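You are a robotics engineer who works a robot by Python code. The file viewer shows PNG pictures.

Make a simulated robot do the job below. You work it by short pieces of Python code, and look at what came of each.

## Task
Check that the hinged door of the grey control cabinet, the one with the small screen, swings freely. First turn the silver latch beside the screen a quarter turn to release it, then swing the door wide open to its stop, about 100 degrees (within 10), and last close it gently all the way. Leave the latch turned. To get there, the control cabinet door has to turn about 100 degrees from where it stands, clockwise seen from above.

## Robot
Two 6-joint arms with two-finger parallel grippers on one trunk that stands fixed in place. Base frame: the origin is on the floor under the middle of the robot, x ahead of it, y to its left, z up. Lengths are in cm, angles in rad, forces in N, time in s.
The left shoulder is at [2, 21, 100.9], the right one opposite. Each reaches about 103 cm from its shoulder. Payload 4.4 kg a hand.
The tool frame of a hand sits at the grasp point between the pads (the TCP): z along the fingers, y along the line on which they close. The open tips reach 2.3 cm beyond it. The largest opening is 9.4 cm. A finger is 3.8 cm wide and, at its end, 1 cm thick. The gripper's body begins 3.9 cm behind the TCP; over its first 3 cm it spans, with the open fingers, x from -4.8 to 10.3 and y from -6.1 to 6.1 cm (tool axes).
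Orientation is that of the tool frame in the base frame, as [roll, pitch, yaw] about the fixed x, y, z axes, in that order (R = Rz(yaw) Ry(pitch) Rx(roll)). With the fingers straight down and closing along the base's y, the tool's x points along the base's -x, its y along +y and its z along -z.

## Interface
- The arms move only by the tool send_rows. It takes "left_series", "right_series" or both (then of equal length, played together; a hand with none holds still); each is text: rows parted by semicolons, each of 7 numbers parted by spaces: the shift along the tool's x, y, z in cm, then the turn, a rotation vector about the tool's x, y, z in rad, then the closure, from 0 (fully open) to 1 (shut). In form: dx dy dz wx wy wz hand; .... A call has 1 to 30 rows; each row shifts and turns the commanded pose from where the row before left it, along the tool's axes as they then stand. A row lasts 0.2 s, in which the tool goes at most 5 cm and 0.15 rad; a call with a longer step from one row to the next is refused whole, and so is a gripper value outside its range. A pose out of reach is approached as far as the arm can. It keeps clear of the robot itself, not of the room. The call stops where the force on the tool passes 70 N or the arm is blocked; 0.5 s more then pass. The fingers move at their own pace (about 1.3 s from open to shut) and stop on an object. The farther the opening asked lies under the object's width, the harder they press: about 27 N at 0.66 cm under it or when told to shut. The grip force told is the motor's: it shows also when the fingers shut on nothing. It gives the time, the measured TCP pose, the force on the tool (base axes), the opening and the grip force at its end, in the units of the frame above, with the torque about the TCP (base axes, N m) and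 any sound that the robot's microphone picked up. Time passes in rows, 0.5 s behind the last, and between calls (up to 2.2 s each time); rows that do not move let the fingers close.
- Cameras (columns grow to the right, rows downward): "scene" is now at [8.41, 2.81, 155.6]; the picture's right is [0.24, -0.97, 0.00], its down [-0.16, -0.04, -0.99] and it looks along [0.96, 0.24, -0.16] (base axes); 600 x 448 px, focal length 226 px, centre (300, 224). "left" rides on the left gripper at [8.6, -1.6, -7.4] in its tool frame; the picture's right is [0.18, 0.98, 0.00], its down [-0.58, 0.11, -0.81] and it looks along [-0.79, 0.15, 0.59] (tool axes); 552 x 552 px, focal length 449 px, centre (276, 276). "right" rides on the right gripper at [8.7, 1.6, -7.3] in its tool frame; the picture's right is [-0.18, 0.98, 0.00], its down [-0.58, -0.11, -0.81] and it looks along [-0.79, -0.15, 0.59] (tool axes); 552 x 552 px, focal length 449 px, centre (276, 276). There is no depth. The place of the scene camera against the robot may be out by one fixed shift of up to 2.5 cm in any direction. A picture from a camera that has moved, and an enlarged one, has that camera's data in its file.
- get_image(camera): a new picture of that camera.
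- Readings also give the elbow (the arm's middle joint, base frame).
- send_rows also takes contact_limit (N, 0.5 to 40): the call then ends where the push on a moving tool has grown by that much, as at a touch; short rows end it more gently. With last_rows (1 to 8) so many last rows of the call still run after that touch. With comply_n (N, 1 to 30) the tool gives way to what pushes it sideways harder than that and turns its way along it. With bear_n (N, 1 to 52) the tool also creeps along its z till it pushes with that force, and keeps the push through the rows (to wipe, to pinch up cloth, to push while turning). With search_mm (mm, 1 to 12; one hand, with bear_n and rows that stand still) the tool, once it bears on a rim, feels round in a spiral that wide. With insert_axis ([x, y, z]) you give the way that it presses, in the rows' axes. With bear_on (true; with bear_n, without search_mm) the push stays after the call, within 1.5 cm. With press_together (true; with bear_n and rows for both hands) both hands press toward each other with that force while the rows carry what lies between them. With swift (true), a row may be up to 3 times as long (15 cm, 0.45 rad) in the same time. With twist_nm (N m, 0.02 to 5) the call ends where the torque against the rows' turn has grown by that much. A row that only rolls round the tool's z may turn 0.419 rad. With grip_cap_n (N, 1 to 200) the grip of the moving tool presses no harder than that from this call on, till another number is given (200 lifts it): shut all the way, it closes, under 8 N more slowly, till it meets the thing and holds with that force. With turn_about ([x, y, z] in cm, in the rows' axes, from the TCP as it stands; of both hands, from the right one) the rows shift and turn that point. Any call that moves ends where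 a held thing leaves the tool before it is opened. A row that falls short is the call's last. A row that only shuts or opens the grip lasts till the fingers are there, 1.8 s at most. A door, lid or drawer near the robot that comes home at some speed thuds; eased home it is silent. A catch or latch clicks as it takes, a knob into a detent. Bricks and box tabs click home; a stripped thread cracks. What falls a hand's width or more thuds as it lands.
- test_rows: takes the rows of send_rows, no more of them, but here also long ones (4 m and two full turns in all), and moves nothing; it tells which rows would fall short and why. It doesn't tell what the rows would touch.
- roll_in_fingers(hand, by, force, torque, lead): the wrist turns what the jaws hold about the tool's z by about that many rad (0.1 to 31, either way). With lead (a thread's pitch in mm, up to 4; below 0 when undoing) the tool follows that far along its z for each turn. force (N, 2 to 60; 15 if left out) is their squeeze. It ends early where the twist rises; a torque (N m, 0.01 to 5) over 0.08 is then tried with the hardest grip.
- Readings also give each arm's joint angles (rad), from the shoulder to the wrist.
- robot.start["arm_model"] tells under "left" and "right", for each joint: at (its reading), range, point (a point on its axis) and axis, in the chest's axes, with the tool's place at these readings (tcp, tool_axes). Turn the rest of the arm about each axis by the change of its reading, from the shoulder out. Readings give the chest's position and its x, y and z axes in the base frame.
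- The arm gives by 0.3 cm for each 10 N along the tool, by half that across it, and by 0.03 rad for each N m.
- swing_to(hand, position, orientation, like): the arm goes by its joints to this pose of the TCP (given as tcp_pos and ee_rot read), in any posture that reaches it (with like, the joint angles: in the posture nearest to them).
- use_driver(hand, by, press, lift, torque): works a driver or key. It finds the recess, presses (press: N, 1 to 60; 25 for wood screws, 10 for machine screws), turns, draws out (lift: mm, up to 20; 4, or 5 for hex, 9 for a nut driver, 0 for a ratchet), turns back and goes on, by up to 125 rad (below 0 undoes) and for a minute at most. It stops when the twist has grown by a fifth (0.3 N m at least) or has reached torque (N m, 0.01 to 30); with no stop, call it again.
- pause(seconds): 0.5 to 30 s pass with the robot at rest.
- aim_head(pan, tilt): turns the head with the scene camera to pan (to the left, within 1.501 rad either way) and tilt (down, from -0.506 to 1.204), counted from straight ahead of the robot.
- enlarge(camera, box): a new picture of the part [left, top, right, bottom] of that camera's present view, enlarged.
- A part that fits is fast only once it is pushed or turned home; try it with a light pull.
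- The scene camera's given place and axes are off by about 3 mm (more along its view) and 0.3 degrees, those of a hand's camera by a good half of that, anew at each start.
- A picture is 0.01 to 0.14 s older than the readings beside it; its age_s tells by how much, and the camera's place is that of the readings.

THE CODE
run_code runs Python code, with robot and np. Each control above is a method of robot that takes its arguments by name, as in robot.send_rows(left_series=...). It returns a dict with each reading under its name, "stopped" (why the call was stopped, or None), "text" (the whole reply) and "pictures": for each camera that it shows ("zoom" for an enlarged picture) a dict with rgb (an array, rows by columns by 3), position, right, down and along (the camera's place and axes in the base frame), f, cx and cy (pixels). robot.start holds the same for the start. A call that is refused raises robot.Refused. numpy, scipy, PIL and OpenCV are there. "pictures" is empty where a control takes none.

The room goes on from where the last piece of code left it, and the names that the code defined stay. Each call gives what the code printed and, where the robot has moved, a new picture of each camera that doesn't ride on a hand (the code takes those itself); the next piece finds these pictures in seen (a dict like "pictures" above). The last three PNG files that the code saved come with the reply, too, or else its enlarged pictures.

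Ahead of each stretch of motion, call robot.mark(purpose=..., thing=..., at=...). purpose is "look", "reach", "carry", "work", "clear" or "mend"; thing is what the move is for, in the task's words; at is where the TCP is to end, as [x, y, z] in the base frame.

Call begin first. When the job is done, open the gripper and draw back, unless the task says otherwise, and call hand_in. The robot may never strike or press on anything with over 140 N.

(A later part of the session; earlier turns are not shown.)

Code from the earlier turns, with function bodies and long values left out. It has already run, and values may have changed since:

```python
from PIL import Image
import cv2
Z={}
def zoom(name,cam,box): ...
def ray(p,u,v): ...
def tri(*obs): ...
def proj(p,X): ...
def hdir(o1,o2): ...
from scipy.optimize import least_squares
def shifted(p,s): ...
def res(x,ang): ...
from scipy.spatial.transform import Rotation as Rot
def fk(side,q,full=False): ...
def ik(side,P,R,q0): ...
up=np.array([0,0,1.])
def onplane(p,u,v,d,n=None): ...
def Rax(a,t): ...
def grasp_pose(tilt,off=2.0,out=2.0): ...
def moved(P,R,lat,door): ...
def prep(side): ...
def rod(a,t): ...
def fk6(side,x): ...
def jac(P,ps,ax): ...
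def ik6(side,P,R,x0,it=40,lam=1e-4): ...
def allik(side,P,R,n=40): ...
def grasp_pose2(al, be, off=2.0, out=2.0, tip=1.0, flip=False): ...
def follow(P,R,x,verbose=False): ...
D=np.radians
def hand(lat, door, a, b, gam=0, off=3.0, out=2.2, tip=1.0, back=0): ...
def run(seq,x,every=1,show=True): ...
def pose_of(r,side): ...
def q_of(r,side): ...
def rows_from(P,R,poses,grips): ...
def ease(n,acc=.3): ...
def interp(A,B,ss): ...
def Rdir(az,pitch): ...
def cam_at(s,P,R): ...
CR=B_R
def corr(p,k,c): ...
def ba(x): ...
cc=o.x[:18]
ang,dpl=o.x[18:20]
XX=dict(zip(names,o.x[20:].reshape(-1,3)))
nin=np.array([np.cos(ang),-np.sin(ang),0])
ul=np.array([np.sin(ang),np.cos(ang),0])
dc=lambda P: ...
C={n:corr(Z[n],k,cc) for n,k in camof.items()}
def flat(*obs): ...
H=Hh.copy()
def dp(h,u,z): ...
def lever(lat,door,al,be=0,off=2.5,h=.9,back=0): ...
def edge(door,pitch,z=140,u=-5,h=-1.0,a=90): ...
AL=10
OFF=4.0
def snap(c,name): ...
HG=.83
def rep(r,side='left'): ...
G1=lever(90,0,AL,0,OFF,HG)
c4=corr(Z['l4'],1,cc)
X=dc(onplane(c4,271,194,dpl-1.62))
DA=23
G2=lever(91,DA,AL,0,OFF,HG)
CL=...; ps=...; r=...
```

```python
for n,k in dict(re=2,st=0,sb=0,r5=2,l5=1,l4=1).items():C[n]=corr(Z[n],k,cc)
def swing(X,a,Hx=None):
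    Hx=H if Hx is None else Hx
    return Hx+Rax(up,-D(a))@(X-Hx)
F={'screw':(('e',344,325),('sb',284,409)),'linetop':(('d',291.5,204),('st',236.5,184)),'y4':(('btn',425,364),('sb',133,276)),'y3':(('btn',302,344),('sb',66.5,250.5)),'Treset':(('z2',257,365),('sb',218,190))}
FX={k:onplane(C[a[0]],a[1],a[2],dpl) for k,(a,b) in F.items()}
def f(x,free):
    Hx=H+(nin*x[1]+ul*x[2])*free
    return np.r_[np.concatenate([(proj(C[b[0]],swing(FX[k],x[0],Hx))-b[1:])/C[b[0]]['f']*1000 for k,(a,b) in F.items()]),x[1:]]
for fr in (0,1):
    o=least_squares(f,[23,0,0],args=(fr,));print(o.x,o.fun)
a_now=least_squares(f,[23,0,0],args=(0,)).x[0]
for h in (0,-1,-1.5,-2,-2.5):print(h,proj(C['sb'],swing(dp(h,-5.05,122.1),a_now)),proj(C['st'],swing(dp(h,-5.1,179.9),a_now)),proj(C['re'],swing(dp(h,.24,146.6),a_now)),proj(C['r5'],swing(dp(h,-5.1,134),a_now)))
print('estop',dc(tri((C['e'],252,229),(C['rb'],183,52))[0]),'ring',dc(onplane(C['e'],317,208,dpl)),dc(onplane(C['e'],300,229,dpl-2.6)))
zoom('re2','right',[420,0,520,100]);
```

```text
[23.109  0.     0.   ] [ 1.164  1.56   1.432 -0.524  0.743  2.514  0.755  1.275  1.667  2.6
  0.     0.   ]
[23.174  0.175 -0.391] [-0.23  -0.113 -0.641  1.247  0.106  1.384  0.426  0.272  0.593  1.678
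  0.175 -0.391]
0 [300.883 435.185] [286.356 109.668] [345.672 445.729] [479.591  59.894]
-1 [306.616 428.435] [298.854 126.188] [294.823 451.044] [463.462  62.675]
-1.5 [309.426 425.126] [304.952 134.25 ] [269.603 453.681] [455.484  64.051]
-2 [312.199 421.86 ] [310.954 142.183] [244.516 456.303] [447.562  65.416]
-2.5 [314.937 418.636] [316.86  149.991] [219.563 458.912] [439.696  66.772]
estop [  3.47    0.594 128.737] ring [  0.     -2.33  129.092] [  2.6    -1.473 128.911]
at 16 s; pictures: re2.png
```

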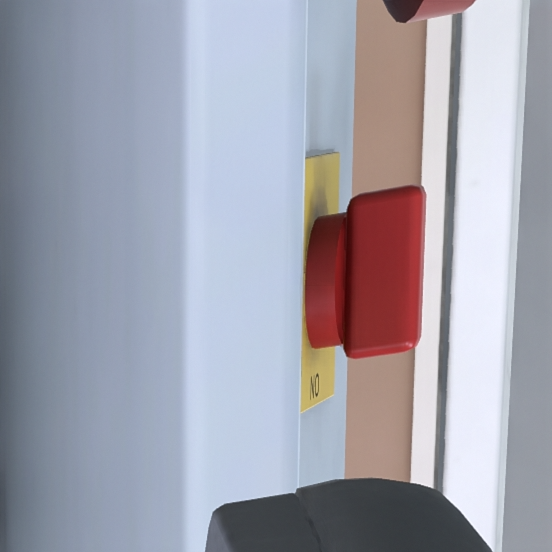

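```python
from scipy.interpolate import CubicSpline,PchipInterpolator
from scipy.spatial.transform import RotationSpline
A0=22.9;EZ=136.5;EP=25;EU=-4.8;EH=-.75
def hand_pts(w):
    p=[]
    for x in np.linspace(-1.9,1.9,5):
        for z in np.linspace(-3.9,2.3,8):
            for y in (w/2,w/2+(1 if z>.5 else 1.5)):p+=[(x,y,z),(x,-y,z)]
    for x in np.linspace(-4.8,4.8,9):
        for y in np.linspace(-6.1,6.1,13):
            for z in (-3.9,-7,-10):p.append((x,y,z))
    for x in (7,10.3):
        for y in (-3.6,-1.6,.4):
            for z in (-5.3,-9):p.append((x,y,z))
    return np.array(p)
BOX={'slab':((-1.5,0),(-5.15,43.5),(122,180)),'plate':((0,.35),(-1.3,1.8),(140.2,148.4)),'lever':((0,1.62),(-.6,5.4),(145.7,147.4)),'estop':((0,3.6),(-1.6,2.7),(126.6,131)),'btns':((0,1.2),(0,40),(133,136.6)),'lamps':((0,1.2),(5.7,40),(139.5,143)),'screen':((0,.8),(3.8,28),(149.3,164.5)),'cam':((-3,-1.5),(-.7,1.2),(140.8,147.6))}
def clear(P,R,w,a):
    X=P+hand_pts(w)@R.T;X=H+(X-H)@Rax(up,D(a)).T;Q=np.c_[dpl-X@nin,X@ul,X[:,2]];o={}
    for k,b in BOX.items():
        b=np.array(b);o[k]=np.linalg.norm(np.maximum(0,np.maximum(b[:,0]-Q,Q-b[:,1])),axis=1).min()
    return o
def armpts(side,x):
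    P,R,ps,ax=fk6(side,x);ch=list(ps[1:])+[P]
    return np.concatenate([np.linspace(a,b,8) for a,b in zip(ch,ch[1:])])
def retime(fn,n,acc=.2,rw=22):
    ts=np.linspace(0,1,400);ps=[fn(t) for t in ts]
    d=[np.hypot(np.linalg.norm(b[0]-a[0]),rw*Rot.from_matrix(a[1].T@b[1]).magnitude()) for a,b in zip(ps,ps[1:])]
    s=np.r_[0,np.cumsum(d)];s/=s[-1];tt=np.interp(ease(n,acc),s,ts);return [fn(t) for t in tt],tt
sm=lambda t:(lambda s:s*s*(3-2*s))(np.clip(t,0,1))
E0=edge(A0,EP,EZ,EU,EH)
st=dc(swing(CL[0],-A0));print(st)
kn=[0,.15,.42,.66,.83,1];W=np.array([st,st+[3.2,-.6,-.2],[7.5,-5.5,143],[3.5,-10.2,138.5],[-.5,-9.6,136.8],[EH,EU,EZ]])
sp=PchipInterpolator(kn,W)
def fn(t):return swing(dp(*sp(t)),A0),interp(CL,E0,[sm((t-.08)/.78)])[0][1]
n=24
pl,tt=retime(fn,n)
gl=[.72-.36*sm((t-.15)/.5) for t in tt]
R2=(np.array([40,-38,112.]),Rdir(45,28))
pr=interp(CR,R2,np.r_[ease(13),np.ones(n-13)])
x=q_of(r,'left');xr=q_of(r,'right')
for (p,R),g,(p2,R2_) in zip(pl,gl,pr):
    x,e,s=ik6('left',p,R,x);xr,e2,s2=ik6('right',p2,R2_,xr);c=clear(p,R,9.4*(1-g),A0);k=min(c,key=c.get)
    dd=np.linalg.norm(armpts('left',x)[:,None]-armpts('right',xr)[None],axis=2).min()
    print(x.round(2),round(e,3),round(s,2),k,round(c[k],1),'estop',round(c['estop'],1),'arms',round(dd),round(s2,2))
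print(xr,fk6('right',xr)[2])
for a in range(25,106,5):
    x,e,s=ik6('left',*edge(a,EP,EZ,EU,EH),x);ps=fk6('left',x)[2];print(a,x.round(2),round(e,3),round(s,2),ps[2].round(0),ps[4].round(0))
```

```text
[  3.165   3.795 146.762]
[-0.53  0.22  1.74 -2.65  0.29  0.78] 0.0 -0.14 lever 0.2 estop 10.0 arms 37 0.49
[-0.53  0.2   1.77 -2.66  0.29  0.78] 0.0 -0.14 lever 0.4 estop 10.3 arms 38 0.49
[-0.55  0.17  1.82 -2.63  0.33  0.78] 0.0 -0.16 lever 1.9 estop 10.9 arms 39 0.47
[-0.59  0.17  1.87 -2.55  0.47  0.8 ] 0.0 -0.22 lever 2.3 estop 10.9 arms 40 0.46
[-0.64  0.18  1.92 -2.46  0.63  0.83] 0.0 -0.28 lever 2.5 estop 10.5 arms 40 0.44
[-0.7   0.2   1.95 -2.39  0.79  0.88] 0.0 -0.34 lever 2.9 estop 10.0 arms 39 0.43
[-0.76  0.23  1.96 -2.31  0.94  0.94] 0.0 -0.4 lever 3.7 estop 9.4 arms 39 0.42
[-0.81  0.27  1.97 -2.23  1.07  1.  ] 0.0 -0.44 slab 3.6 estop 8.9 arms 38 0.41
[-0.85  0.31  1.96 -2.15  1.2   1.07] 0.0 -0.49 slab 3.5 estop 8.9 arms 38 0.41
[-0.89  0.35  1.93 -2.07  1.32  1.15] 0.0 -0.52 slab 3.4 estop 9.1 arms 36 0.4
[-0.93  0.39  1.9  -1.99  1.42  1.23] 0.0 -0.55 slab 3.4 estop 8.7 arms 34 0.4
[-0.96  0.44  1.85 -1.9   1.51  1.31] 0.0 -0.57 slab 3.3 estop 8.5 arms 32 0.4
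[-0.98  0.49  1.8  -1.81  1.59  1.39] 0.0 -0.57 slab 3.2 estop 8.4 arms 31 0.4
[-1.    0.53  1.73 -1.73  1.66  1.46] 0.0 -0.57 slab 3.3 estop 8.5 arms 29 0.4
[-1.01  0.58  1.65 -1.64  1.72  1.54] 0.0 -0.55 slab 3.4 estop 8.7 arms 28 0.4
[-1.02  0.63  1.57 -1.56  1.77  1.61] 0.0 -0.53 slab 3.3 estop 8.7 arms 28 0.4
[-1.02  0.68  1.48 -1.48  1.82  1.68] 0.0 -0.5 slab 3.2 estop 8.7 arms 28 0.4
[-1.02  0.73  1.39 -1.4   1.85  1.75] 0.0 -0.47 slab 2.9 estop 8.5 arms 29 0.4
[-1.01  0.78  1.27 -1.33  1.89  1.8 ] 0.0 -0.42 slab 2.5 estop 8.0 arms 30 0.4
[-0.99  0.84  1.15 -1.28  1.91  1.84] 0.0 -0.37 slab 2.5 estop 7.6 arms 31 0.4
[-0.96  0.85  1.12 -1.26  1.9   1.86] 0.0 -0.36 slab 2.2 estop 5.9 arms 33 0.4
[-0.94  0.83  1.15 -1.27  1.88  1.85] 0.0 -0.37 slab 2.2 estop 4.2 arms 35 0.4
[-0.93  0.82  1.16 -1.28  1.87  1.85] 0.0 -0.37 slab 1.4 estop 3.5 arms 35 0.4
[-0.92  0.82  1.16 -1.28  1.86  1.85] 0.0 -0.37 slab 1.2 estop 3.4 arms 35 0.4
[ 0.518 -0.058  2.118  1.014  0.927 -2.024] [[  1.97  -14.9    84.11 ]
 [  1.971 -21.02  100.88 ]
 [  3.154 -37.743 144.722]
 [ 13.919 -42.846 140.798]
 [ 28.95  -49.054 120.306]
 [ 33.318 -44.679 117.024]]
25 [-0.94  0.75  1.27 -1.27  1.83  1.88] 0.0 -0.42 [ 23.   5. 140.] [ 47. -25. 144.]
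30 [-0.96  0.62  1.49 -1.27  1.75  1.93] 0.0 -0.5 [ 19.  10. 143.] [ 43. -21. 144.]
35 [-0.98  0.49  1.68 -1.28  1.67  1.96] 0.0 -0.54 [ 16.  14. 145.] [ 38. -17. 144.]
40 [-1.    0.37  1.84 -1.29  1.6   1.96] 0.0 -0.57 [ 13.  19. 146.] [ 35. -13. 144.]
45 [-1.    0.25  1.98 -1.32  1.53  1.94] 0.0 -0.57 [ 10.  24. 147.] [ 31.  -9. 144.]
50 [-1.    0.13  2.1  -1.35  1.45  1.9 ] 0.0 -0.56 [  7.  29. 147.] [ 28.  -4. 144.]
55 [-0.99  0.01  2.2  -1.37  1.37  1.85] 0.0 -0.54 [  4.  33. 146.] [ 26.   1. 144.]
60 [-0.96 -0.12  2.28 -1.4   1.28  1.76] 0.0 -0.5 [  1.  38. 145.] [ 23.   6. 144.]
65 [-0.9  -0.24  2.34 -1.41  1.16  1.66] 0.0 -0.45 [ -2.  42. 143.] [ 22.  12. 144.]
70 [-0.82 -0.35  2.37 -1.41  1.02  1.52] 0.0 -0.39 [ -6.  45. 140.] [ 21.  17. 144.]
75 [-0.69 -0.45  2.38 -1.37  0.84  1.34] 0.0 -0.33 [-11.  46. 139.] [ 20.  23. 144.]
80 [-0.52 -0.52  2.36 -1.24  0.64  1.09] 0.0 -0.27 [-15.  45. 138.] [ 20.  29. 144.]
85 [-0.36 -0.54  2.3  -0.93  0.48  0.68] 0.0 -0.2 [-17.  42. 138.] [ 20.  34. 144.]
90 [-0.2  -0.52  2.15 -0.37  0.45  0.03] 0.0 -0.15 [-17.  39. 140.] [ 21.  40. 144.]
95 [ 0.07 -0.44  1.94  0.27  0.6  -0.69] 0.0 -0.16 [-14.  35. 143.] [ 22.  45. 144.]
100 [ 0.32 -0.34  1.77  0.6   0.83 -1.09] 0.0 -0.25 [ -9.  33. 145.] [ 24.  51. 144.]
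105 [ 0.47 -0.24  1.63  0.73  1.03 -1.27] 0.0 -0.34 [ -4.  34. 146.] [ 26.  56. 144.]
at 16 s; pictures: none, as the robot has not moved
```

```python
EZ=136.;EP=32;EU=-5.3
E0=edge(A0,EP,EZ,EU,EH);Epre=edge(A0,EP,EZ,-9.3,EH)
kn=[0,.18,.5,.8,1];W=np.array([st,st+[3.2,-.6,-.3],[7.3,-5.5,143],[3.3,-10.2,138.3],[EH,-9.3,EZ]])
sp=PchipInterpolator(kn,W)
def fn(t):return swing(dp(*sp(t)),A0),interp(CL,E0,[sm((t-.1)/.9)])[0][1]
n=20
pl,tt=retime(fn,n,.16)
gl=[.72-.32*sm((t-.18)/.5) for t in tt]
pr=interp(CR,R2,np.r_[ease(13),np.ones(n-13)])
x=q_of(r,'left');mn=[]
for (p,R),g in zip(pl,gl):
    x,e,s=ik6('left',p,R,x);c=clear(p,R,9.4*(1-g),A0);mn.append(min(c.values()))
print(np.round(mn,1),x,e,s)
ls=rows_from(*CL,[CL]+pl,[.72]+gl);rs=rows_from(*CR,[CR]+pr,0)
print(max(np.linalg.norm([float(v) for v in row.split()][3:6]) for row in ls.split(';')))
t=robot.test_rows(left_series=ls,right_series=rs);print(t['text'])
if 'every row is in reach' in t['text'] and min(mn[3:])>1.5:
    robot.mark(purpose='reach',thing='free edge of the control cabinet door',at=E0[0].round(1).tolist())
    r=robot.send_rows(left_series=ls,right_series=rs);rep(r);CL=pl[-1];CR=R2;print(CL[0])
    snap('left','l6');snap('right','r6');
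```

```text
[0.2 1.4 2.3 2.5 2.8 3.5 3.4 3.2 3.1 3.1 3.  3.  3.  3.1 3.  2.8 2.4 2.
 2.2 2.4] [-0.981  0.86   1.057 -1.147  1.9    1.851] 8.757275893613144e-08 -0.3342367798794942
0.1519568639450025
every row is in reach
Traceback (most recent call last):
  File "code26", line 19, in <module>
    r=robot.send_rows(left_series=ls,right_series=rs);rep(r);CL=pl[-1];CR=R2;print(CL[0])
Refused: row 11 steps farther than a row can; nothing moved
at 16 s; pictures: scene
```

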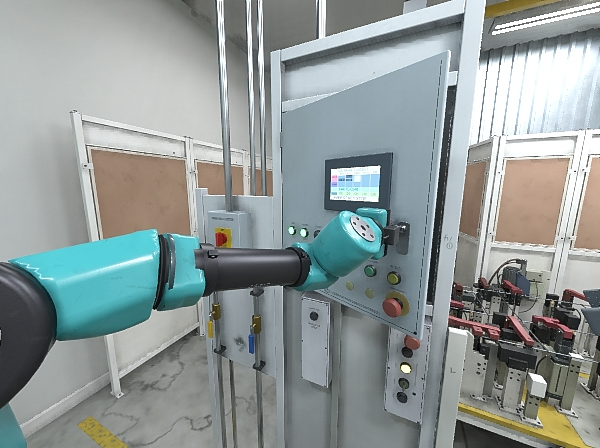

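```python
n=22
pl,tt=retime(fn,n,.16)
gl=[.72-.32*sm((t-.18)/.5) for t in tt]
pr=interp(CR,R2,np.r_[ease(13),np.ones(n-13)])
ls=rows_from(*CL,[CL]+pl,[.72]+gl);rs=rows_from(*CR,[CR]+pr,0)
robot.mark(purpose='reach',thing='free edge of the control cabinet door',at=E0[0].round(1).tolist())
r=robot.send_rows(left_series=ls,right_series=rs);rep(r);CL=pl[-1];CR=R2;print(CL[0],Rot.from_matrix(CL[1]).as_euler('xyz'))
snap('left','l6');snap('right','r6');
```

```text
t 21.6 stopped None
   left_tcp_pos: [55.42, -16.44, 136.16]
   left_ee_rot: [3.13, 1.009, -2.177]
   left_contact_force: [0.1, 0.0, -0.5]
   left_moment: [0.0, -0.02, 0.03]
   left_gripper_width: 5.6
   left_gripper_force: 0.0
   left_joint angles: [-0.981, 0.864, 0.0, 1.045, -1.147, 1.901, 1.838]
   left_elbow: [23.19, 0.44, 137.51]
   left joints allow a turn about the tool's z of: [4.712, -1.047]
[ 55.379 -16.367 136.   ] [ 3.142  1.012 -2.164]
at 22 s; pictures: scene, l6.png, r6.png
```

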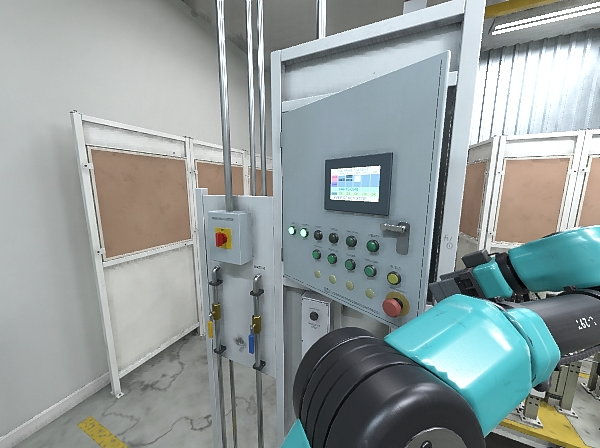

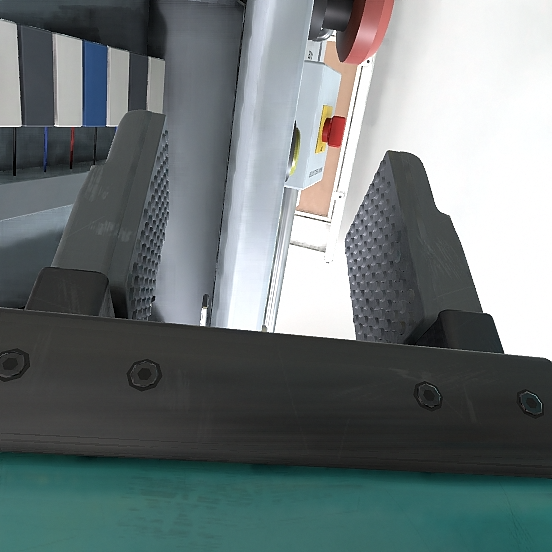

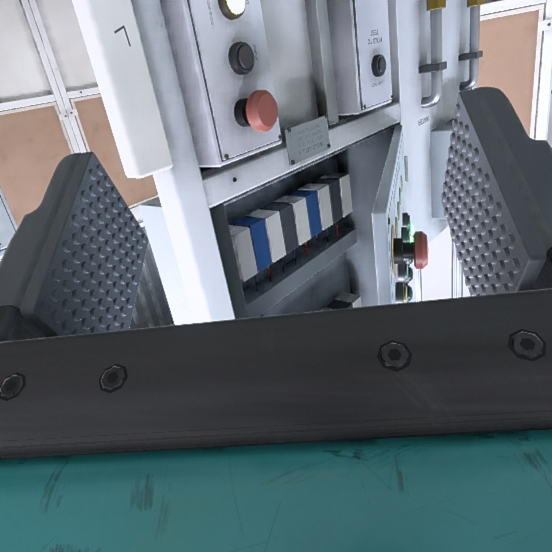

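```python
c6=corr(Z['l6'],1,cc)
for h in (0,-1.45):print([proj(c6,swing(dp(h,-5.05,z),A0)) for z in (132,135)])
ps=interp(CL,E0,ease(5,.4))
r=robot.send_rows(left_series=rows_from(*CL,ps+[E0],[.45,.52,.58,.62,.65,1]),grip_cap_n=18);rep(r);CL=E0;print(CL[0])
snap('left','l7');
ps=[edge(A0+(92-A0)*s,EP,EZ,EU,EH) for s in ease(30,.3)]
ls=rows_from(*CL,ps,1)
print(robot.test_rows(left_series=rows_from(*CL,[edge(a,EP,EZ,EU,EH) for a in np.linspace(26,110,29)],1))['text'])
```

```text
[array([305.552,  85.218]), array([290.113, 179.487])]
[array([260.408,  77.448]), array([247.965, 173.577])]
t 23.9 stopped None
   left_tcp_pos: [57.66, -13.16, 136.01]
   left_ee_rot: [3.141, 1.01, -2.165]
   left_contact_force: [-0.1, 0.2, -0.1]
   left_moment: [-0.01, -0.08, 0.05]
   left_gripper_width: 1.4
   left_gripper_force: 15.4
   left_joint angles: [-0.932, 0.824, 0.0, 1.1, -1.166, 1.855, 1.838]
   left_elbow: [24.01, 2.74, 137.77]
   left joints allow a turn about the tool's z of: [4.712, -1.047]
[ 57.614 -13.05  136.   ]
every row is in reach
at 24 s; pictures: scene, l7.png
```

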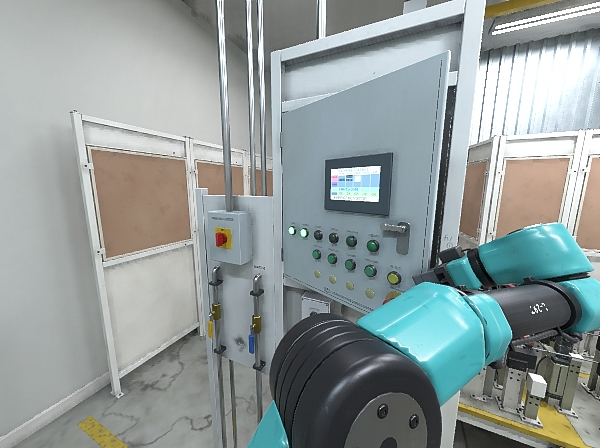

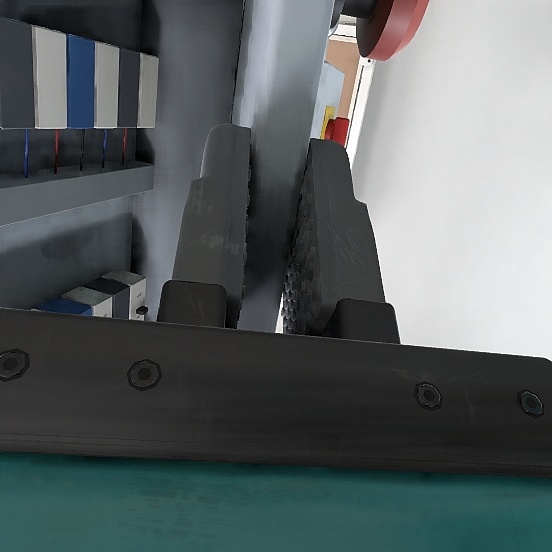

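```python
robot.mark(purpose='work',thing='hinged door of the grey control cabinet',at=edge(100,EP,EZ,EU,EH)[0].round(1).tolist())
A1=91
ps=[edge(A0+(A1-A0)*s,EP,EZ,EU,EH) for s in ease(28,.3)]
r=robot.send_rows(left_series=rows_from(*CL,ps,1));rep(r);CL=ps[-1];print(CL[0],Rot.from_matrix(CL[1]).as_euler('xyz'))
def door_angle(r):
    p=np.array(r['left_tcp_pos'])-H;p0=dp(EH,EU,EZ)-H
    return np.degrees((np.arctan2(p0[1],p0[0])-np.arctan2(p[1],p[0]))%(2*np.pi))
print(door_angle(r));snap('left','l8');
```

```text
t 29.8 stopped None
   left_tcp_pos: [36.05, 37.88, 135.99]
   left_ee_rot: [-3.14, 1.013, 2.929]
   left_contact_force: [-4.3, 0.6, 0.0]
   left_moment: [0.01, 0.14, -0.09]
   left_gripper_width: 1.4
   left_gripper_force: 15.3
   left_joint angles: [-0.168, -0.492, 0.0, 2.075, -0.267, 0.604, -0.091]
   left_elbow: [-16.23, 38.52, 140.34]
   left joints allow a turn about the tool's z of: [2.793, -2.967]
[ 36.083  37.699 136.   ] [3.142 1.012 2.931]
91.19881494597443
at 30 s; pictures: scene, l8.png
```

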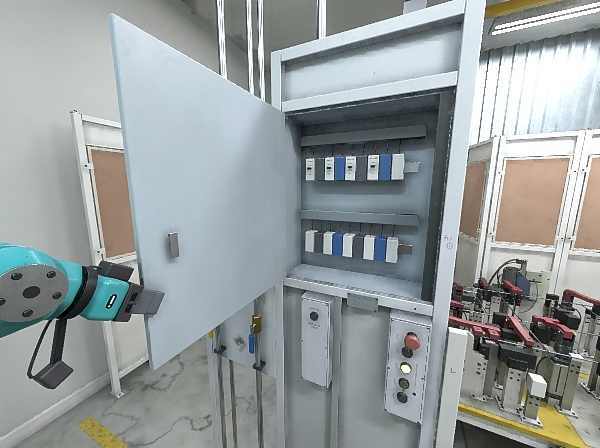

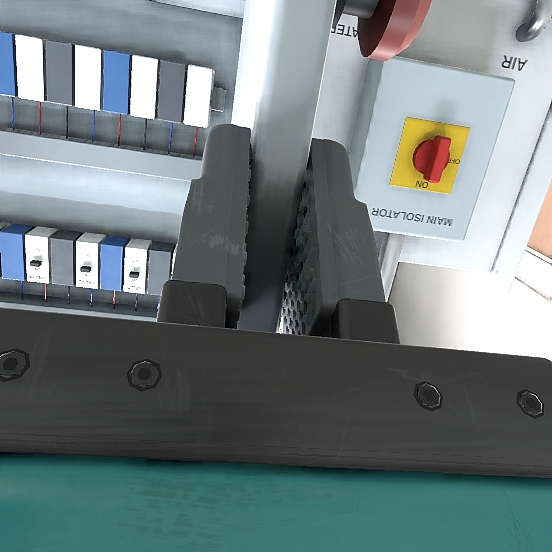

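```python
aa=A1+np.cumsum([.55]*12+[.3]*18)
ps=[edge(a,EP,EZ,EU,EH) for a in aa]
r=robot.send_rows(left_series=rows_from(*CL,ps,1),contact_limit=8);rep(r)
print(door_angle(r),aa[-1]);PL,RL=pose_of(r,'left');print('force tool',RL.T@r['left_contact_force']);snap('left','l9');
```

```text
t 33.7 stopped stopped in row 17 (left hand): the force on the tool changed by as much as was asked; the commanded pose now lies on the row's line, as far along as the tool got
   left_tcp_pos: [37.85, 44.08, 136.01]
   left_ee_rot: [-3.142, 1.014, 2.799]
   left_contact_force: [-1.3, 0.9, 0.5]
   left_moment: [-0.01, -0.05, -0.1]
   left_gripper_width: 1.4
   left_gripper_force: 16.1
   left_joint angles: [0.202, -0.368, 0.0, 1.813, 0.346, 0.817, -0.845]
   left_elbow: [-10.84, 34.17, 144.39]
   left joints allow a turn about the tool's z of: [2.094, -3.84]
   stopped in row 17 (left hand): the force on the tool changed by as much as was asked; the commanded pose now lies on the row's line, as far along as the tool got
98.71643649189967 103.0
force tool [ 0.382  0.412 -1.56 ]
at 34 s; pictures: scene, l9.png
```

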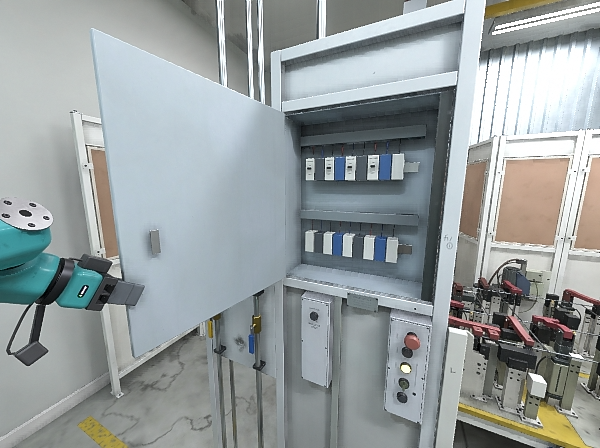

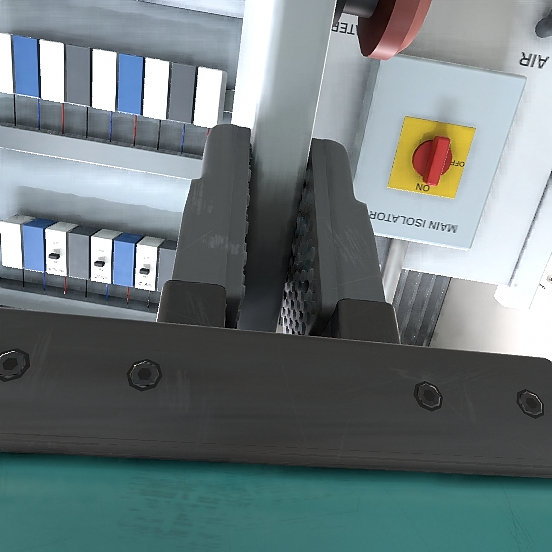

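```python
a=door_angle(r);CL=edge(a,EP,EZ,EU,EH)
aa=a+np.cumsum([.22]*20)
ps=[edge(k,EP,EZ,EU,EH) for k in aa]
r=robot.send_rows(left_series=rows_from(*CL,ps,1),contact_limit=9);rep(r)
print(door_angle(r),aa[-1]);PL,RL=pose_of(r,'left');print('force tool',RL.T@r['left_contact_force'])
```

```text
t 35.7 stopped stopped in row 7 (left hand): the force on the tool changed by as much as was asked; the commanded pose now lies on the row's line, as far along as the tool got
   left_tcp_pos: [38.21, 44.93, 136.12]
   left_ee_rot: [-3.141, 1.013, 2.781]
   left_contact_force: [-2.6, 1.2, 0.6]
   left_moment: [-0.01, 0.03, 0.04]
   left_gripper_width: 1.4
   left_gripper_force: 15.5
   left_joint angles: [0.244, -0.349, 0.0, 1.78, 0.394, 0.855, -0.908]
   left_elbow: [-10.23, 33.64, 144.36]
   left joints allow a turn about the tool's z of: [2.094, -3.84]
   stopped in row 7 (left hand): the force on the tool changed by as much as was asked; the commanded pose now lies on the row's line, as far along as the tool got
99.79070515608699 103.11643649189968
force tool [ 1.003  0.204 -2.741]
at 36 s; pictures: scene
```

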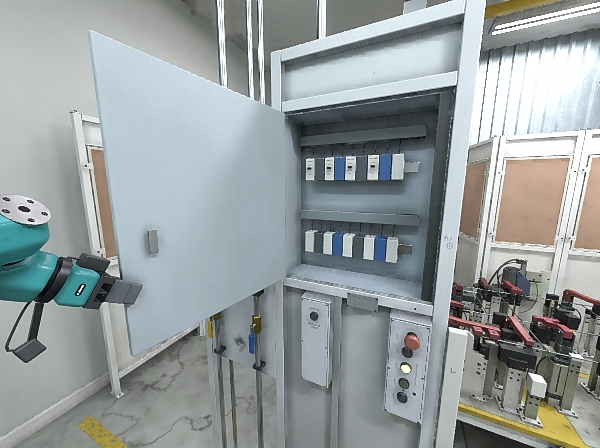

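```python
a=door_angle(r);CL=edge(a,EP,EZ,EU,EH)
ps=[edge(a+k,EP,EZ,EU,EH) for k in (.25,.5)]
r=robot.send_rows(left_series=rows_from(*CL,ps,1));rep(r);CL=ps[-1];A2=a+.5
print(door_angle(r),A2,CL[0]);PL,RL=pose_of(r,'left');print('force tool',RL.T@r['left_contact_force'])
```

```text
t 36.5 stopped None
   left_tcp_pos: [38.25, 45.18, 136.11]
   left_ee_rot: [3.141, 1.014, 2.772]
   left_contact_force: [-5.8, 1.5, -1.0]
   left_moment: [0.02, 0.0, 0.29]
   left_gripper_width: 1.4
   left_gripper_force: 16.0
   left_joint angles: [0.262, -0.34, 0.0, 1.766, 0.415, 0.873, -0.935]
   left_elbow: [-9.54, 33.8, 144.27]
   left joints allow a turn about the tool's z of: [1.92, -3.84]
100.08063916484865 100.29070515608699 [ 38.242  45.375 136.   ]
force tool [ 3.993 -0.694 -4.523]
at 36 s; pictures: scene
```

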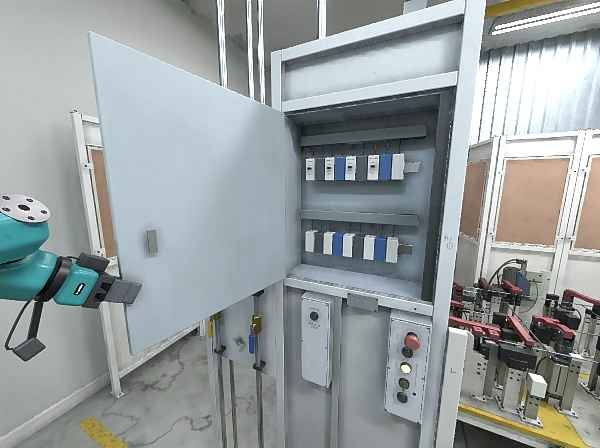

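```python
zoom('o1','scene',[60,15,160,90]);zoom('o2','scene',[100,295,200,370]);zoom('o3','scene',[235,95,335,170]);
for n in ('o1','o2','o3'):C[n]=corr(Z[n],0,cc)
for a in (99,100,101):print(a,proj(C['o1'],swing(dp(-1.4,-5.1,179.9),a)),proj(C['o2'],swing(dp(-1.4,-5.05,122.1),a)))
```

```text
99 [189.01   85.978] [217.381 388.439]
100 [177.444  98.003] [205.564 378.053]
101 [166.91 110.04] [194.496 367.598]
at 36 s; pictures: o1.png, o2.png, o3.png
```

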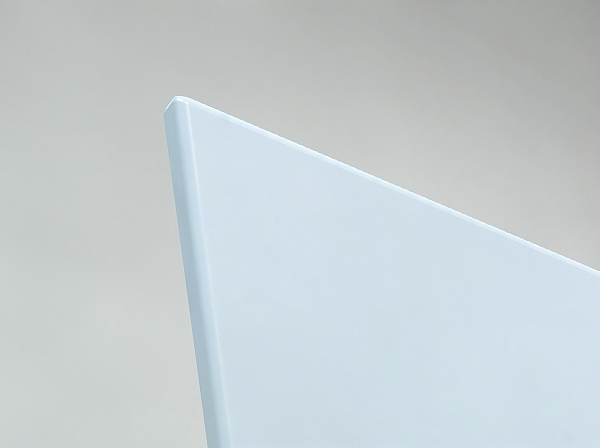

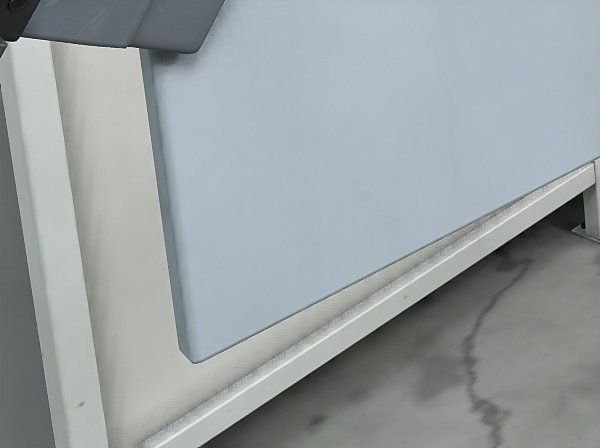

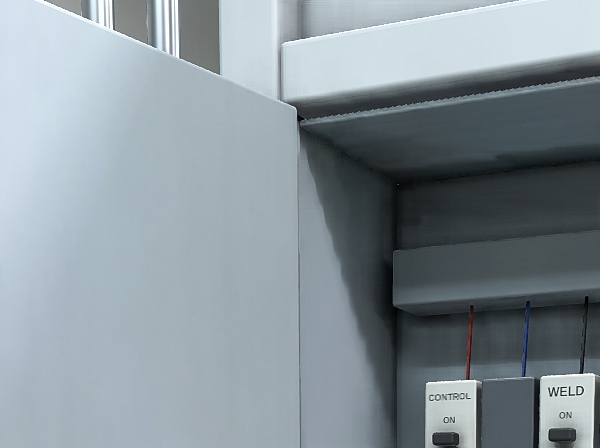

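```python
aa=A2+np.cumsum([.25]*24)
EU2=EU-.1
ps=[edge(k,EP,EZ,EU2,EH) for k in aa]
r=robot.send_rows(left_series=rows_from(*CL,ps,1),contact_limit=16);rep(r)
print(door_angle(r),aa[-1]);PL,RL=pose_of(r,'left');print('force tool',RL.T@r['left_contact_force'],dc(swing(PL,-door_angle(r))));snap('left','l10');
```

```text
t 37.6 stopped stopped in row 3 (left hand): the force on the tool changed by as much as was asked; the commanded pose now lies on the row's line, as far along as the tool got
   left_tcp_pos: [38.24, 45.18, 136.12]
   left_ee_rot: [3.141, 1.013, 2.771]
   left_contact_force: [-1.8, -4.2, -0.9]
   left_moment: [0.07, -0.08, 0.38]
   left_gripper_width: 1.4
   left_gripper_force: 15.4
   left_joint angles: [0.264, -0.339, 0.0, 1.765, 0.415, 0.878, -0.937]
   left_elbow: [-9.54, 33.8, 144.27]
   left joints allow a turn about the tool's z of: [1.92, -3.84]
   stopped in row 3 (left hand): the force on the tool changed by as much as was asked; the commanded pose now lies on the row's line, as far along as the tool got
100.07662610095277 106.29070515608699
force tool [ 0.847 -4.567  0.341] [ -0.749  -5.234 136.12 ]
at 38 s; pictures: scene, l10.png
```

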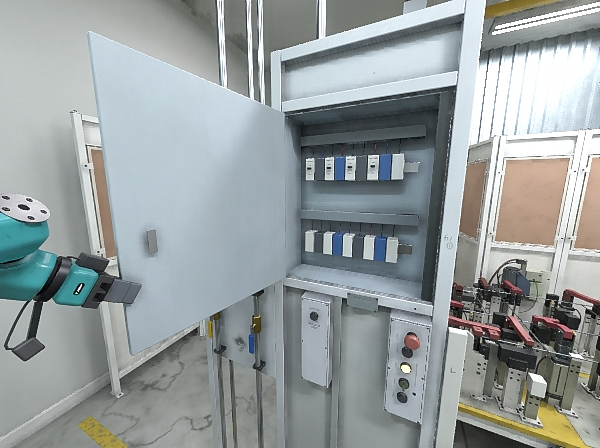

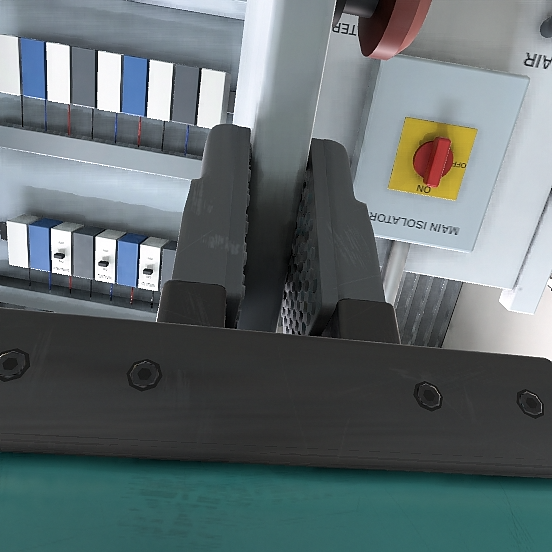

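```python
X,e=tri((C['sb'],398.5,120),(C['r1'],210,179.5));print('post',dc(X),e);hp=dc(X)[0]
print('post inner edge',dc(onplane(C['sb'],364,120,dpl-hp)),dc(onplane(C['sb'],358,120,dpl)))
A3=22
def push(door,a,b=20,u=-2.6,z=143,h=0):
    a_,b_=D(a),D(b);f=nin*np.cos(a_)+ul*np.sin(a_);zz=f*np.cos(b_)-up*np.sin(b_);y=np.cross(up,f);R=np.c_[np.cross(y,zz),y,zz]
    # upper tip edge's middle at (u,z); its nearest corner at height h
    return moved(dp(h+abs(np.sin(a_))*1.0,u,z)-R@[-1.9,0,2.3],R,0,D(door))
x=q_of(r,'left')
for a in np.linspace(100,A3,40):x,e,s=ik6('left',*edge(a,EP,EZ,EU,EH),x)
print(x,e,s)
E3=edge(A3,EP,EZ,EU,EH);PA=35
Pp=push(A3,PA,h=.6);en=dc(swing(Pp[0],-A3));print(en)
kn=[0,.28,.62,1];W=np.array([[EH,EU,EZ],[-.6,-9.2,136.6],[4.0,-9.0,139.8],en]);sp=PchipInterpolator(kn,W)
def fn(t):return swing(dp(*sp(t)),A3),interp(E3,Pp,[sm((t-.22)/.78)])[0][1]
pl,tt=retime(fn,14,.2);gl=[.64+.36*sm((t-.25)/.4) for t in tt]
for (p,R),g in zip(pl,gl):
    x,e,s=ik6('left',p,R,x);c=clear(p,R,9.4*(1-g),A3);k=min(c,key=c.get);c2_=clear(p,R,3.4,A3)
    print(x.round(2),round(e,3),round(s,2),round(g,2),k,round(c[k],1),round(min(c2_.values()),1),'estop',round(c['estop'],1),round(c['btns'],1))
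for a in np.linspace(A3,-1,8):
    p,R=push(a,max(5,PA-(A3-a)*30/20));x,e,s=ik6('left',p,R,x);print(round(a),x.round(2),round(e,3),round(s,2),{k:round(float(v),1) for k,v in clear(p,R,0,a).items()})
```

```text
post [ -0.26   -8.012 139.711] [0.01, 0.01]
post inner edge [ -0.26   -5.59  139.435] [  0.     -5.127 139.447]
[-0.926  0.851  1.051 -1.172  1.871  1.825] 2.4043856303849542e-08 -0.329671072466884
[  3.476  -4.212 142.001]
[-0.93  0.86  1.05 -1.17  1.88  1.83] 0.0 -0.33 0.64 slab 0.9 0.9 estop 3.8 2.8
[-0.95  0.87  1.02 -1.16  1.9   1.83] 0.0 -0.32 0.64 slab 0.9 0.9 estop 5.3 4.4
[-0.98  0.88  1.01 -1.17  1.9   1.82] 0.0 -0.31 0.65 slab 1.4 1.4 estop 7.1 6.2
[-0.99  0.8   1.14 -1.18  1.82  1.82] 0.0 -0.36 0.74 slab 1.2 1.3 estop 7.3 6.2
[-1.    0.73  1.25 -1.21  1.74  1.82] 0.0 -0.41 0.83 slab 1.4 1.5 estop 7.5 6.5
[-1.02  0.67  1.35 -1.24  1.65  1.81] 0.0 -0.44 0.9 slab 1.7 1.7 estop 7.8 6.9
[-1.02  0.61  1.44 -1.28  1.57  1.79] 0.0 -0.45 0.96 slab 2.3 2.2 estop 8.2 7.3
[-1.02  0.56  1.51 -1.32  1.47  1.76] 0.0 -0.46 1.0 slab 2.5 2.4 estop 8.5 7.5
[-1.01  0.52  1.57 -1.37  1.36  1.74] 0.0 -0.46 1.0 slab 2.4 2.4 estop 8.6 7.4
[-1.    0.47  1.62 -1.41  1.26  1.71] 0.0 -0.44 1.0 slab 2.0 2.2 estop 8.6 7.0
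[-0.97  0.43  1.67 -1.46  1.14  1.68] 0.0 -0.42 1.0 slab 1.5 1.6 estop 8.5 6.3
[-0.94  0.4   1.7  -1.5   1.04  1.65] 0.0 -0.39 1.0 slab 0.9 0.6 estop 8.4 5.2
[-0.91  0.38  1.71 -1.52  0.99  1.62] 0.0 -0.38 1.0 slab 0.7 0.0 estop 8.4 4.3
[-0.9   0.38  1.71 -1.52  0.98  1.62] 0.0 -0.38 1.0 slab 0.6 0.0 estop 8.5 4.1
22 [-0.9   0.39  1.69 -1.52  0.98  1.61] 0.0 -0.37 {'slab': 0.0, 'plate': 0.9, 'lever': 2.9, 'estop': 8.5, 'btns': 3.9, 'lamps': 7.5, 'screen': 8.4, 'cam': 2.8}
19 [-0.88  0.44  1.62 -1.52  0.93  1.58] 0.0 -0.35 {'slab': 0.0, 'plate': 0.8, 'lever': 2.9, 'estop': 8.5, 'btns': 3.8, 'lamps': 7.4, 'screen': 7.9, 'cam': 2.7}
15 [-0.86  0.49  1.55 -1.5   0.89  1.53] 0.0 -0.33 {'slab': 0.0, 'plate': 0.6, 'lever': 2.8, 'estop': 8.5, 'btns': 3.7, 'lamps': 7.4, 'screen': 7.4, 'cam': 2.6}
12 [-0.84  0.54  1.47 -1.49  0.84  1.48] 0.0 -0.31 {'slab': 0.0, 'plate': 0.5, 'lever': 2.7, 'estop': 8.4, 'btns': 3.6, 'lamps': 7.4, 'screen': 6.8, 'cam': 2.4}
9 [-0.82  0.59  1.38 -1.46  0.8   1.42] 0.0 -0.29 {'slab': 0.0, 'plate': 0.4, 'lever': 2.6, 'estop': 8.4, 'btns': 3.5, 'lamps': 7.3, 'screen': 6.2, 'cam': 2.2}
6 [-0.8   0.64  1.29 -1.41  0.76  1.34] 0.0 -0.26 {'slab': 0.0, 'plate': 0.3, 'lever': 2.4, 'estop': 8.4, 'btns': 3.4, 'lamps': 7.0, 'screen': 5.6, 'cam': 2.1}
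2 [-0.78  0.7   1.18 -1.35  0.73  1.25] 0.0 -0.23 {'slab': 0.0, 'plate': 0.3, 'lever': 2.2, 'estop': 8.4, 'btns': 3.3, 'lamps': 6.4, 'screen': 5.0, 'cam': 1.9}
-1 [-0.77  0.79  1.02 -1.3   0.78  1.18] 0.0 -0.22 {'slab': 0.0, 'plate': 0.3, 'lever': 2.2, 'estop': 8.4, 'btns': 3.3, 'lamps': 6.3, 'screen': 4.9, 'cam': 1.9}
at 38 s; pictures: none, as the robot has not moved
```

```python
a=door_angle(r);CL=edge(a+.05,EP,EZ,EU2,EH)
E3=edge(A3,EP,EZ,EU,EH)
ps=[edge(a+(A3-a)*s,EP,EZ,EU2+(EU-EU2)*s,EH) for s in ease(30,.28)]
robot.mark(purpose='work',thing='hinged door of the grey control cabinet',at=E3[0].round(1).tolist())
r=robot.send_rows(left_series=rows_from(*CL,ps,1));rep(r);print(door_angle(r),E3[0],Rot.from_matrix(E3[1]).as_euler('xyz'))
assert r['stopped'] is None and np.linalg.norm(np.array(r['left_tcp_pos'])-E3[0])<.45 and r['left_gripper_width']>1.1
CL=E3;PA=32;PU=-2.8
Pp=push(A3,PA,u=PU,h=.7);en=dc(swing(Pp[0],-A3))
kn=[0,.28,.62,1];W=np.array([[EH,EU,EZ],[-.7,-9.5,136.6],[4.0,-9.2,139.8],en]);sp=PchipInterpolator(kn,W)
pl,tt=retime(fn,14,.2);gl=[.6+.4*sm((t-.27)/.4) for t in tt]
print([round(float(min(clear(p,R,9.4*(1-g),A3).values())),1) for (p,R),g in zip(pl,gl)])
robot.mark(purpose='reach',thing='front of the control cabinet door',at=Pp[0].round(1).tolist())
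r=robot.send_rows(left_series=rows_from(*CL,[CL]+pl,[.6]+gl));rep(r);CL=Pp;print(Pp[0],Rot.from_matrix(Pp[1]).as_euler('xyz'))
snap('left','l11');
```

```text
t 43.8 stopped None
   left_tcp_pos: [57.34, -13.49, 136.21]
   left_ee_rot: [-3.141, 1.016, -2.165]
   left_contact_force: [4.2, 7.4, 1.0]
   left_moment: [0.02, 0.2, 0.08]
   left_gripper_width: 1.4
   left_gripper_force: 15.4
   left_joint angles: [-0.941, 0.829, 0.0, 1.091, -1.168, 1.864, 1.836]
   left_elbow: [24.09, 2.45, 138.02]
   left joints allow a turn about the tool's z of: [4.712, -1.047]
22.888593979253407 [ 58.266 -13.465 136.   ] [ 3.142  1.012 -2.148]
Traceback (most recent call last):
  File "code36", line 6, in <module>
    assert r['stopped'] is None and np.linalg.norm(np.array(r['left_tcp_pos'])-E3[0])<.45 and r['left_gripper_width']>1.1
           ^^^^^^^^^^^^^^^^^^^^^^^^^^^^^^^^^^^^^^^^^^^^^^^^^^^^^^^^^^^^^^^^^^^^^^^^^^^^^^^^^^^^^^^^^^^^^^^^^^^^^^^^^^^^^^
AssertionError
at 44 s; pictures: scene
```

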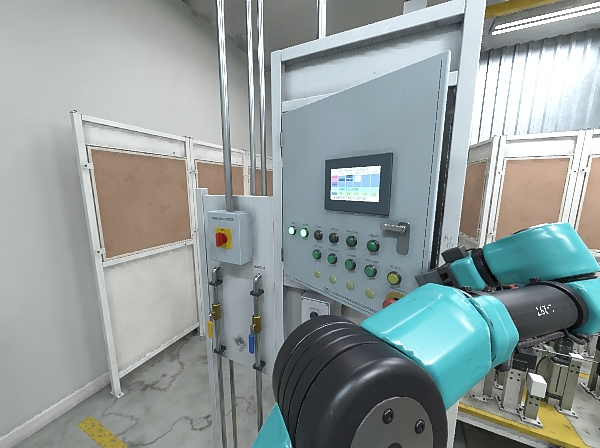

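```python
PL,RL=pose_of(r,'left');A3=door_angle(r)
CL=(PL-.022*np.array(r['left_contact_force']),RL);E3=CL;PA=32;PU=-2.8
Pp=push(A3,PA,u=PU,h=.7);en=dc(swing(Pp[0],-A3))
kn=[0,.28,.62,1];W=np.array([dc(swing(CL[0],-A3)),[-.7,-9.5,136.7],[4.0,-9.2,139.8],en]);sp=PchipInterpolator(kn,W)
pl,tt=retime(fn,14,.2);gl=[.6+.4*sm((t-.27)/.4) for t in tt]
print([round(float(min(clear(p,R,9.4*(1-g),A3).values())),1) for (p,R),g in zip(pl,gl)])
robot.mark(purpose='reach',thing='front of the control cabinet door',at=Pp[0].round(1).tolist())
r=robot.send_rows(left_series=rows_from(*CL,[CL]+pl,[.6]+gl));rep(r);CL=Pp;print(Pp[0],Rot.from_matrix(Pp[1]).as_euler('xyz'))
snap('left','l11');
```

```text
[1.1, 1.1, 1.7, 1.6, 1.7, 2.0, 2.5, 2.6, 2.5, 2.2, 1.6, 0.9, 0.8, 0.7]
t 48.4 stopped None
   left_tcp_pos: [54.64, -9.79, 141.92]
   left_ee_rot: [-3.13, 1.213, 3.119]
   left_contact_force: [-0.1, -0.4, -0.5]
   left_moment: [0.0, -0.01, 0.04]
   left_gripper_width: 0.0
   left_gripper_force: 9.6
   left_joint angles: [-0.897, 0.344, 0.0, 1.745, -1.52, 0.908, 1.599]
   left_elbow: [14.08, 21.01, 146.12]
   left joints allow a turn about the tool's z of: [4.538, -1.396]
[ 54.566  -9.78  142.001] [3.142 1.222 3.108]
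at 48 s; pictures: scene, l11.png
```

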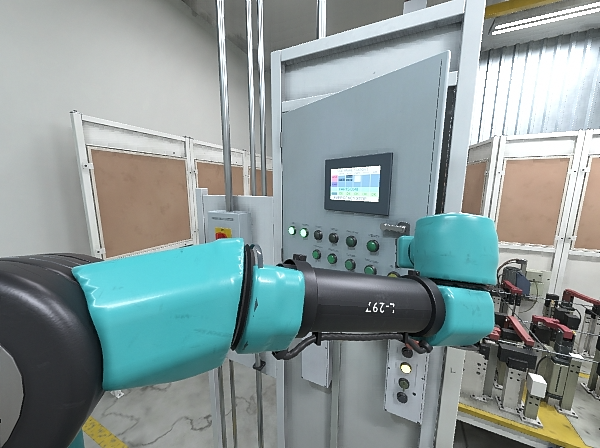

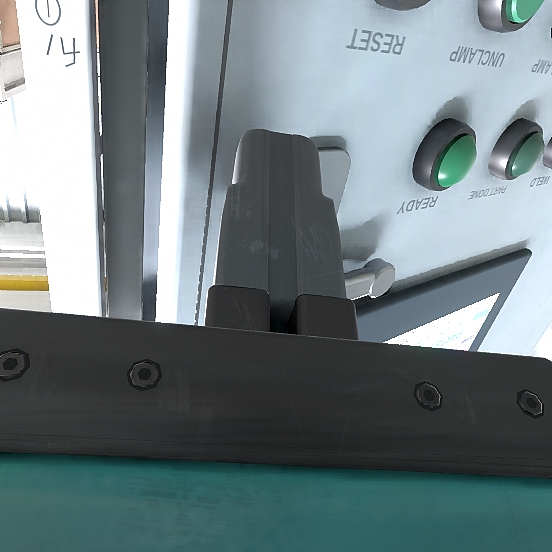

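```python
def pp(a):return push(a,10+(PA-10)*np.clip((a-3)/(A3-3),0,1),u=PU)
robot.mark(purpose='work',thing='hinged door of the grey control cabinet',at=pp(0)[0].round(1).tolist())
a0=A3+.86;A4=2.4
ps=[pp(a0+(A4-a0)*s) for s in ease(22,.4)]
r=robot.send_rows(left_series=rows_from(*CL,ps,1));rep(r);CL=ps[-1];print(CL[0])
if r['stopped'] is None and np.linalg.norm(r['left_contact_force'])<8:
    ps=[pp(a) for a in A4-np.cumsum([.3]*4+[.18]*14)]
    r=robot.send_rows(left_series=rows_from(*CL,ps,1),contact_limit=10);rep(r)
PL,RL=pose_of(r,'left');print(pp(0)[0],[dc(PL+RL@[-1.9,y,2.3]) for y in (-1,1)])
snap('left','l12');snap('right','r12');
```

```text
t 52.9 stopped None
   left_tcp_pos: [70.65, -17.22, 141.8]
   left_ee_rot: [-3.138, 1.218, 3.077]
   left_contact_force: [0.5, 0.1, -0.5]
   left_moment: [-0.01, -0.05, -0.01]
   left_gripper_width: 0.0
   left_gripper_force: 9.7
   left_joint angles: [-0.794, 0.73, 0.0, 1.145, -1.368, 0.813, 1.29]
   left_elbow: [26.12, 9.01, 139.34]
   left joints allow a turn about the tool's z of: [4.189, -1.571]
[ 70.653 -16.998 142.001]
t 56.3 stopped stopped in row 14 (left hand): the force on the tool changed by as much as was asked; the commanded pose now lies on the row's line, as far along as the tool got
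   left_tcp_pos: [72.72, -17.66, 142.01]
   left_ee_rot: [-3.135, 1.217, 3.134]
   left_contact_force: [-0.2, 0.3, 1.6]
   left_moment: [-0.01, 0.0, -0.01]
   left_gripper_width: 0.0
   left_gripper_force: 9.5
   left_joint angles: [-0.791, 0.805, 0.0, 1.009, -1.337, 0.869, 1.241]
   left_elbow: [27.36, 7.08, 137.52]
   left joints allow a turn about the tool's z of: [4.189, -1.745]
   stopped in row 14 (left hand): the force on the tool changed by as much as was asked; the commanded pose now lies on the row's line, as far along as the tool got
[ 72.56  -17.534 142.001] [array([ -0.188,  -3.861, 142.998]), array([  0.168,  -1.893, 142.993])]
at 56 s; pictures: scene, l12.png, r12.png
```

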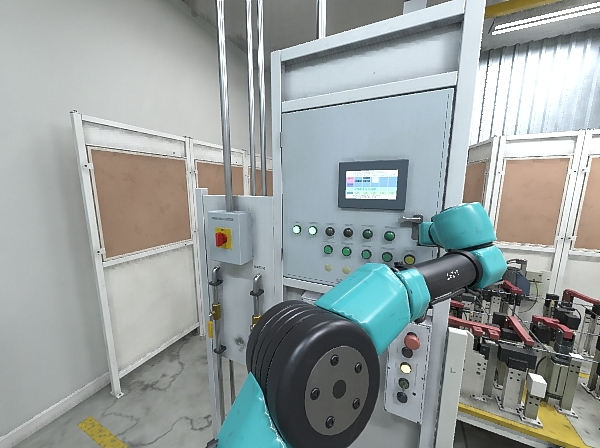

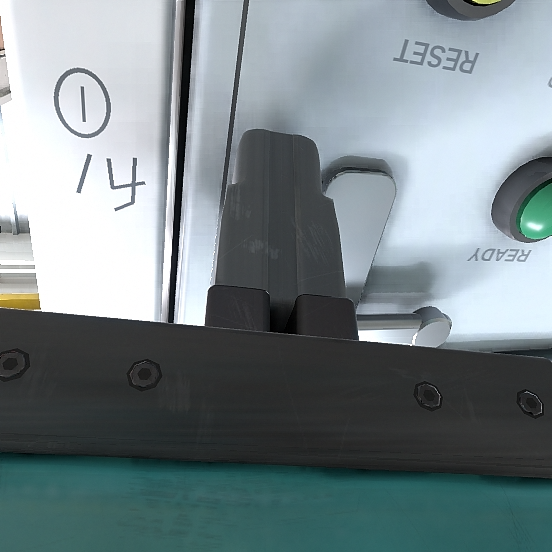

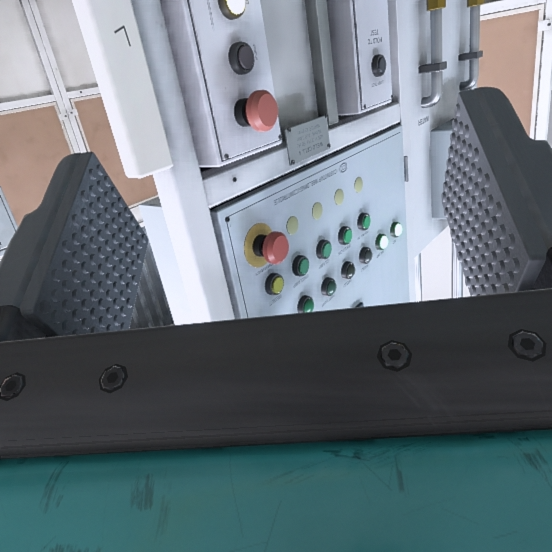

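```python
z=zoom('d2','scene',[400,60,500,135]);zoom('scr2','scene',[325,148,425,223])
def shift(a,b,box):
    g=lambda p:cv2.cvtColor(p['rgb'],cv2.COLOR_RGB2GRAY)
    T=g(a)[box[1]:box[3],box[0]:box[2]];m=cv2.matchTemplate(g(b),T,cv2.TM_CCOEFF_NORMED);_,v,_,l=cv2.minMaxLoc(m);return l[0]-box[0],l[1]-box[1],round(v,3)
print('line top shift',shift(Z['d'],z,(272,185,308,235)),'per degree',proj(C['d'],swing(FX['linetop'],1))-proj(C['d'],FX['linetop']))
Image.fromarray(np.concatenate([Z['scr']['rgb'],Z['scr2']['rgb']],1)).save('scr2.png')
z=zoom('es','right',[205,190,325,310]);print('estop expected at',proj(corr(z,2,cc),dp(3.47,.594,128.737)),'reset',proj(corr(z,2,cc),XX['reset']))
```

```text
line top shift (0, -1, 0.962) per degree [ 3.366 -7.432]
estop expected at [347.127 270.263] reset [335.88  436.611]
at 56 s; pictures: d2.png, scr2.png, es.png
```

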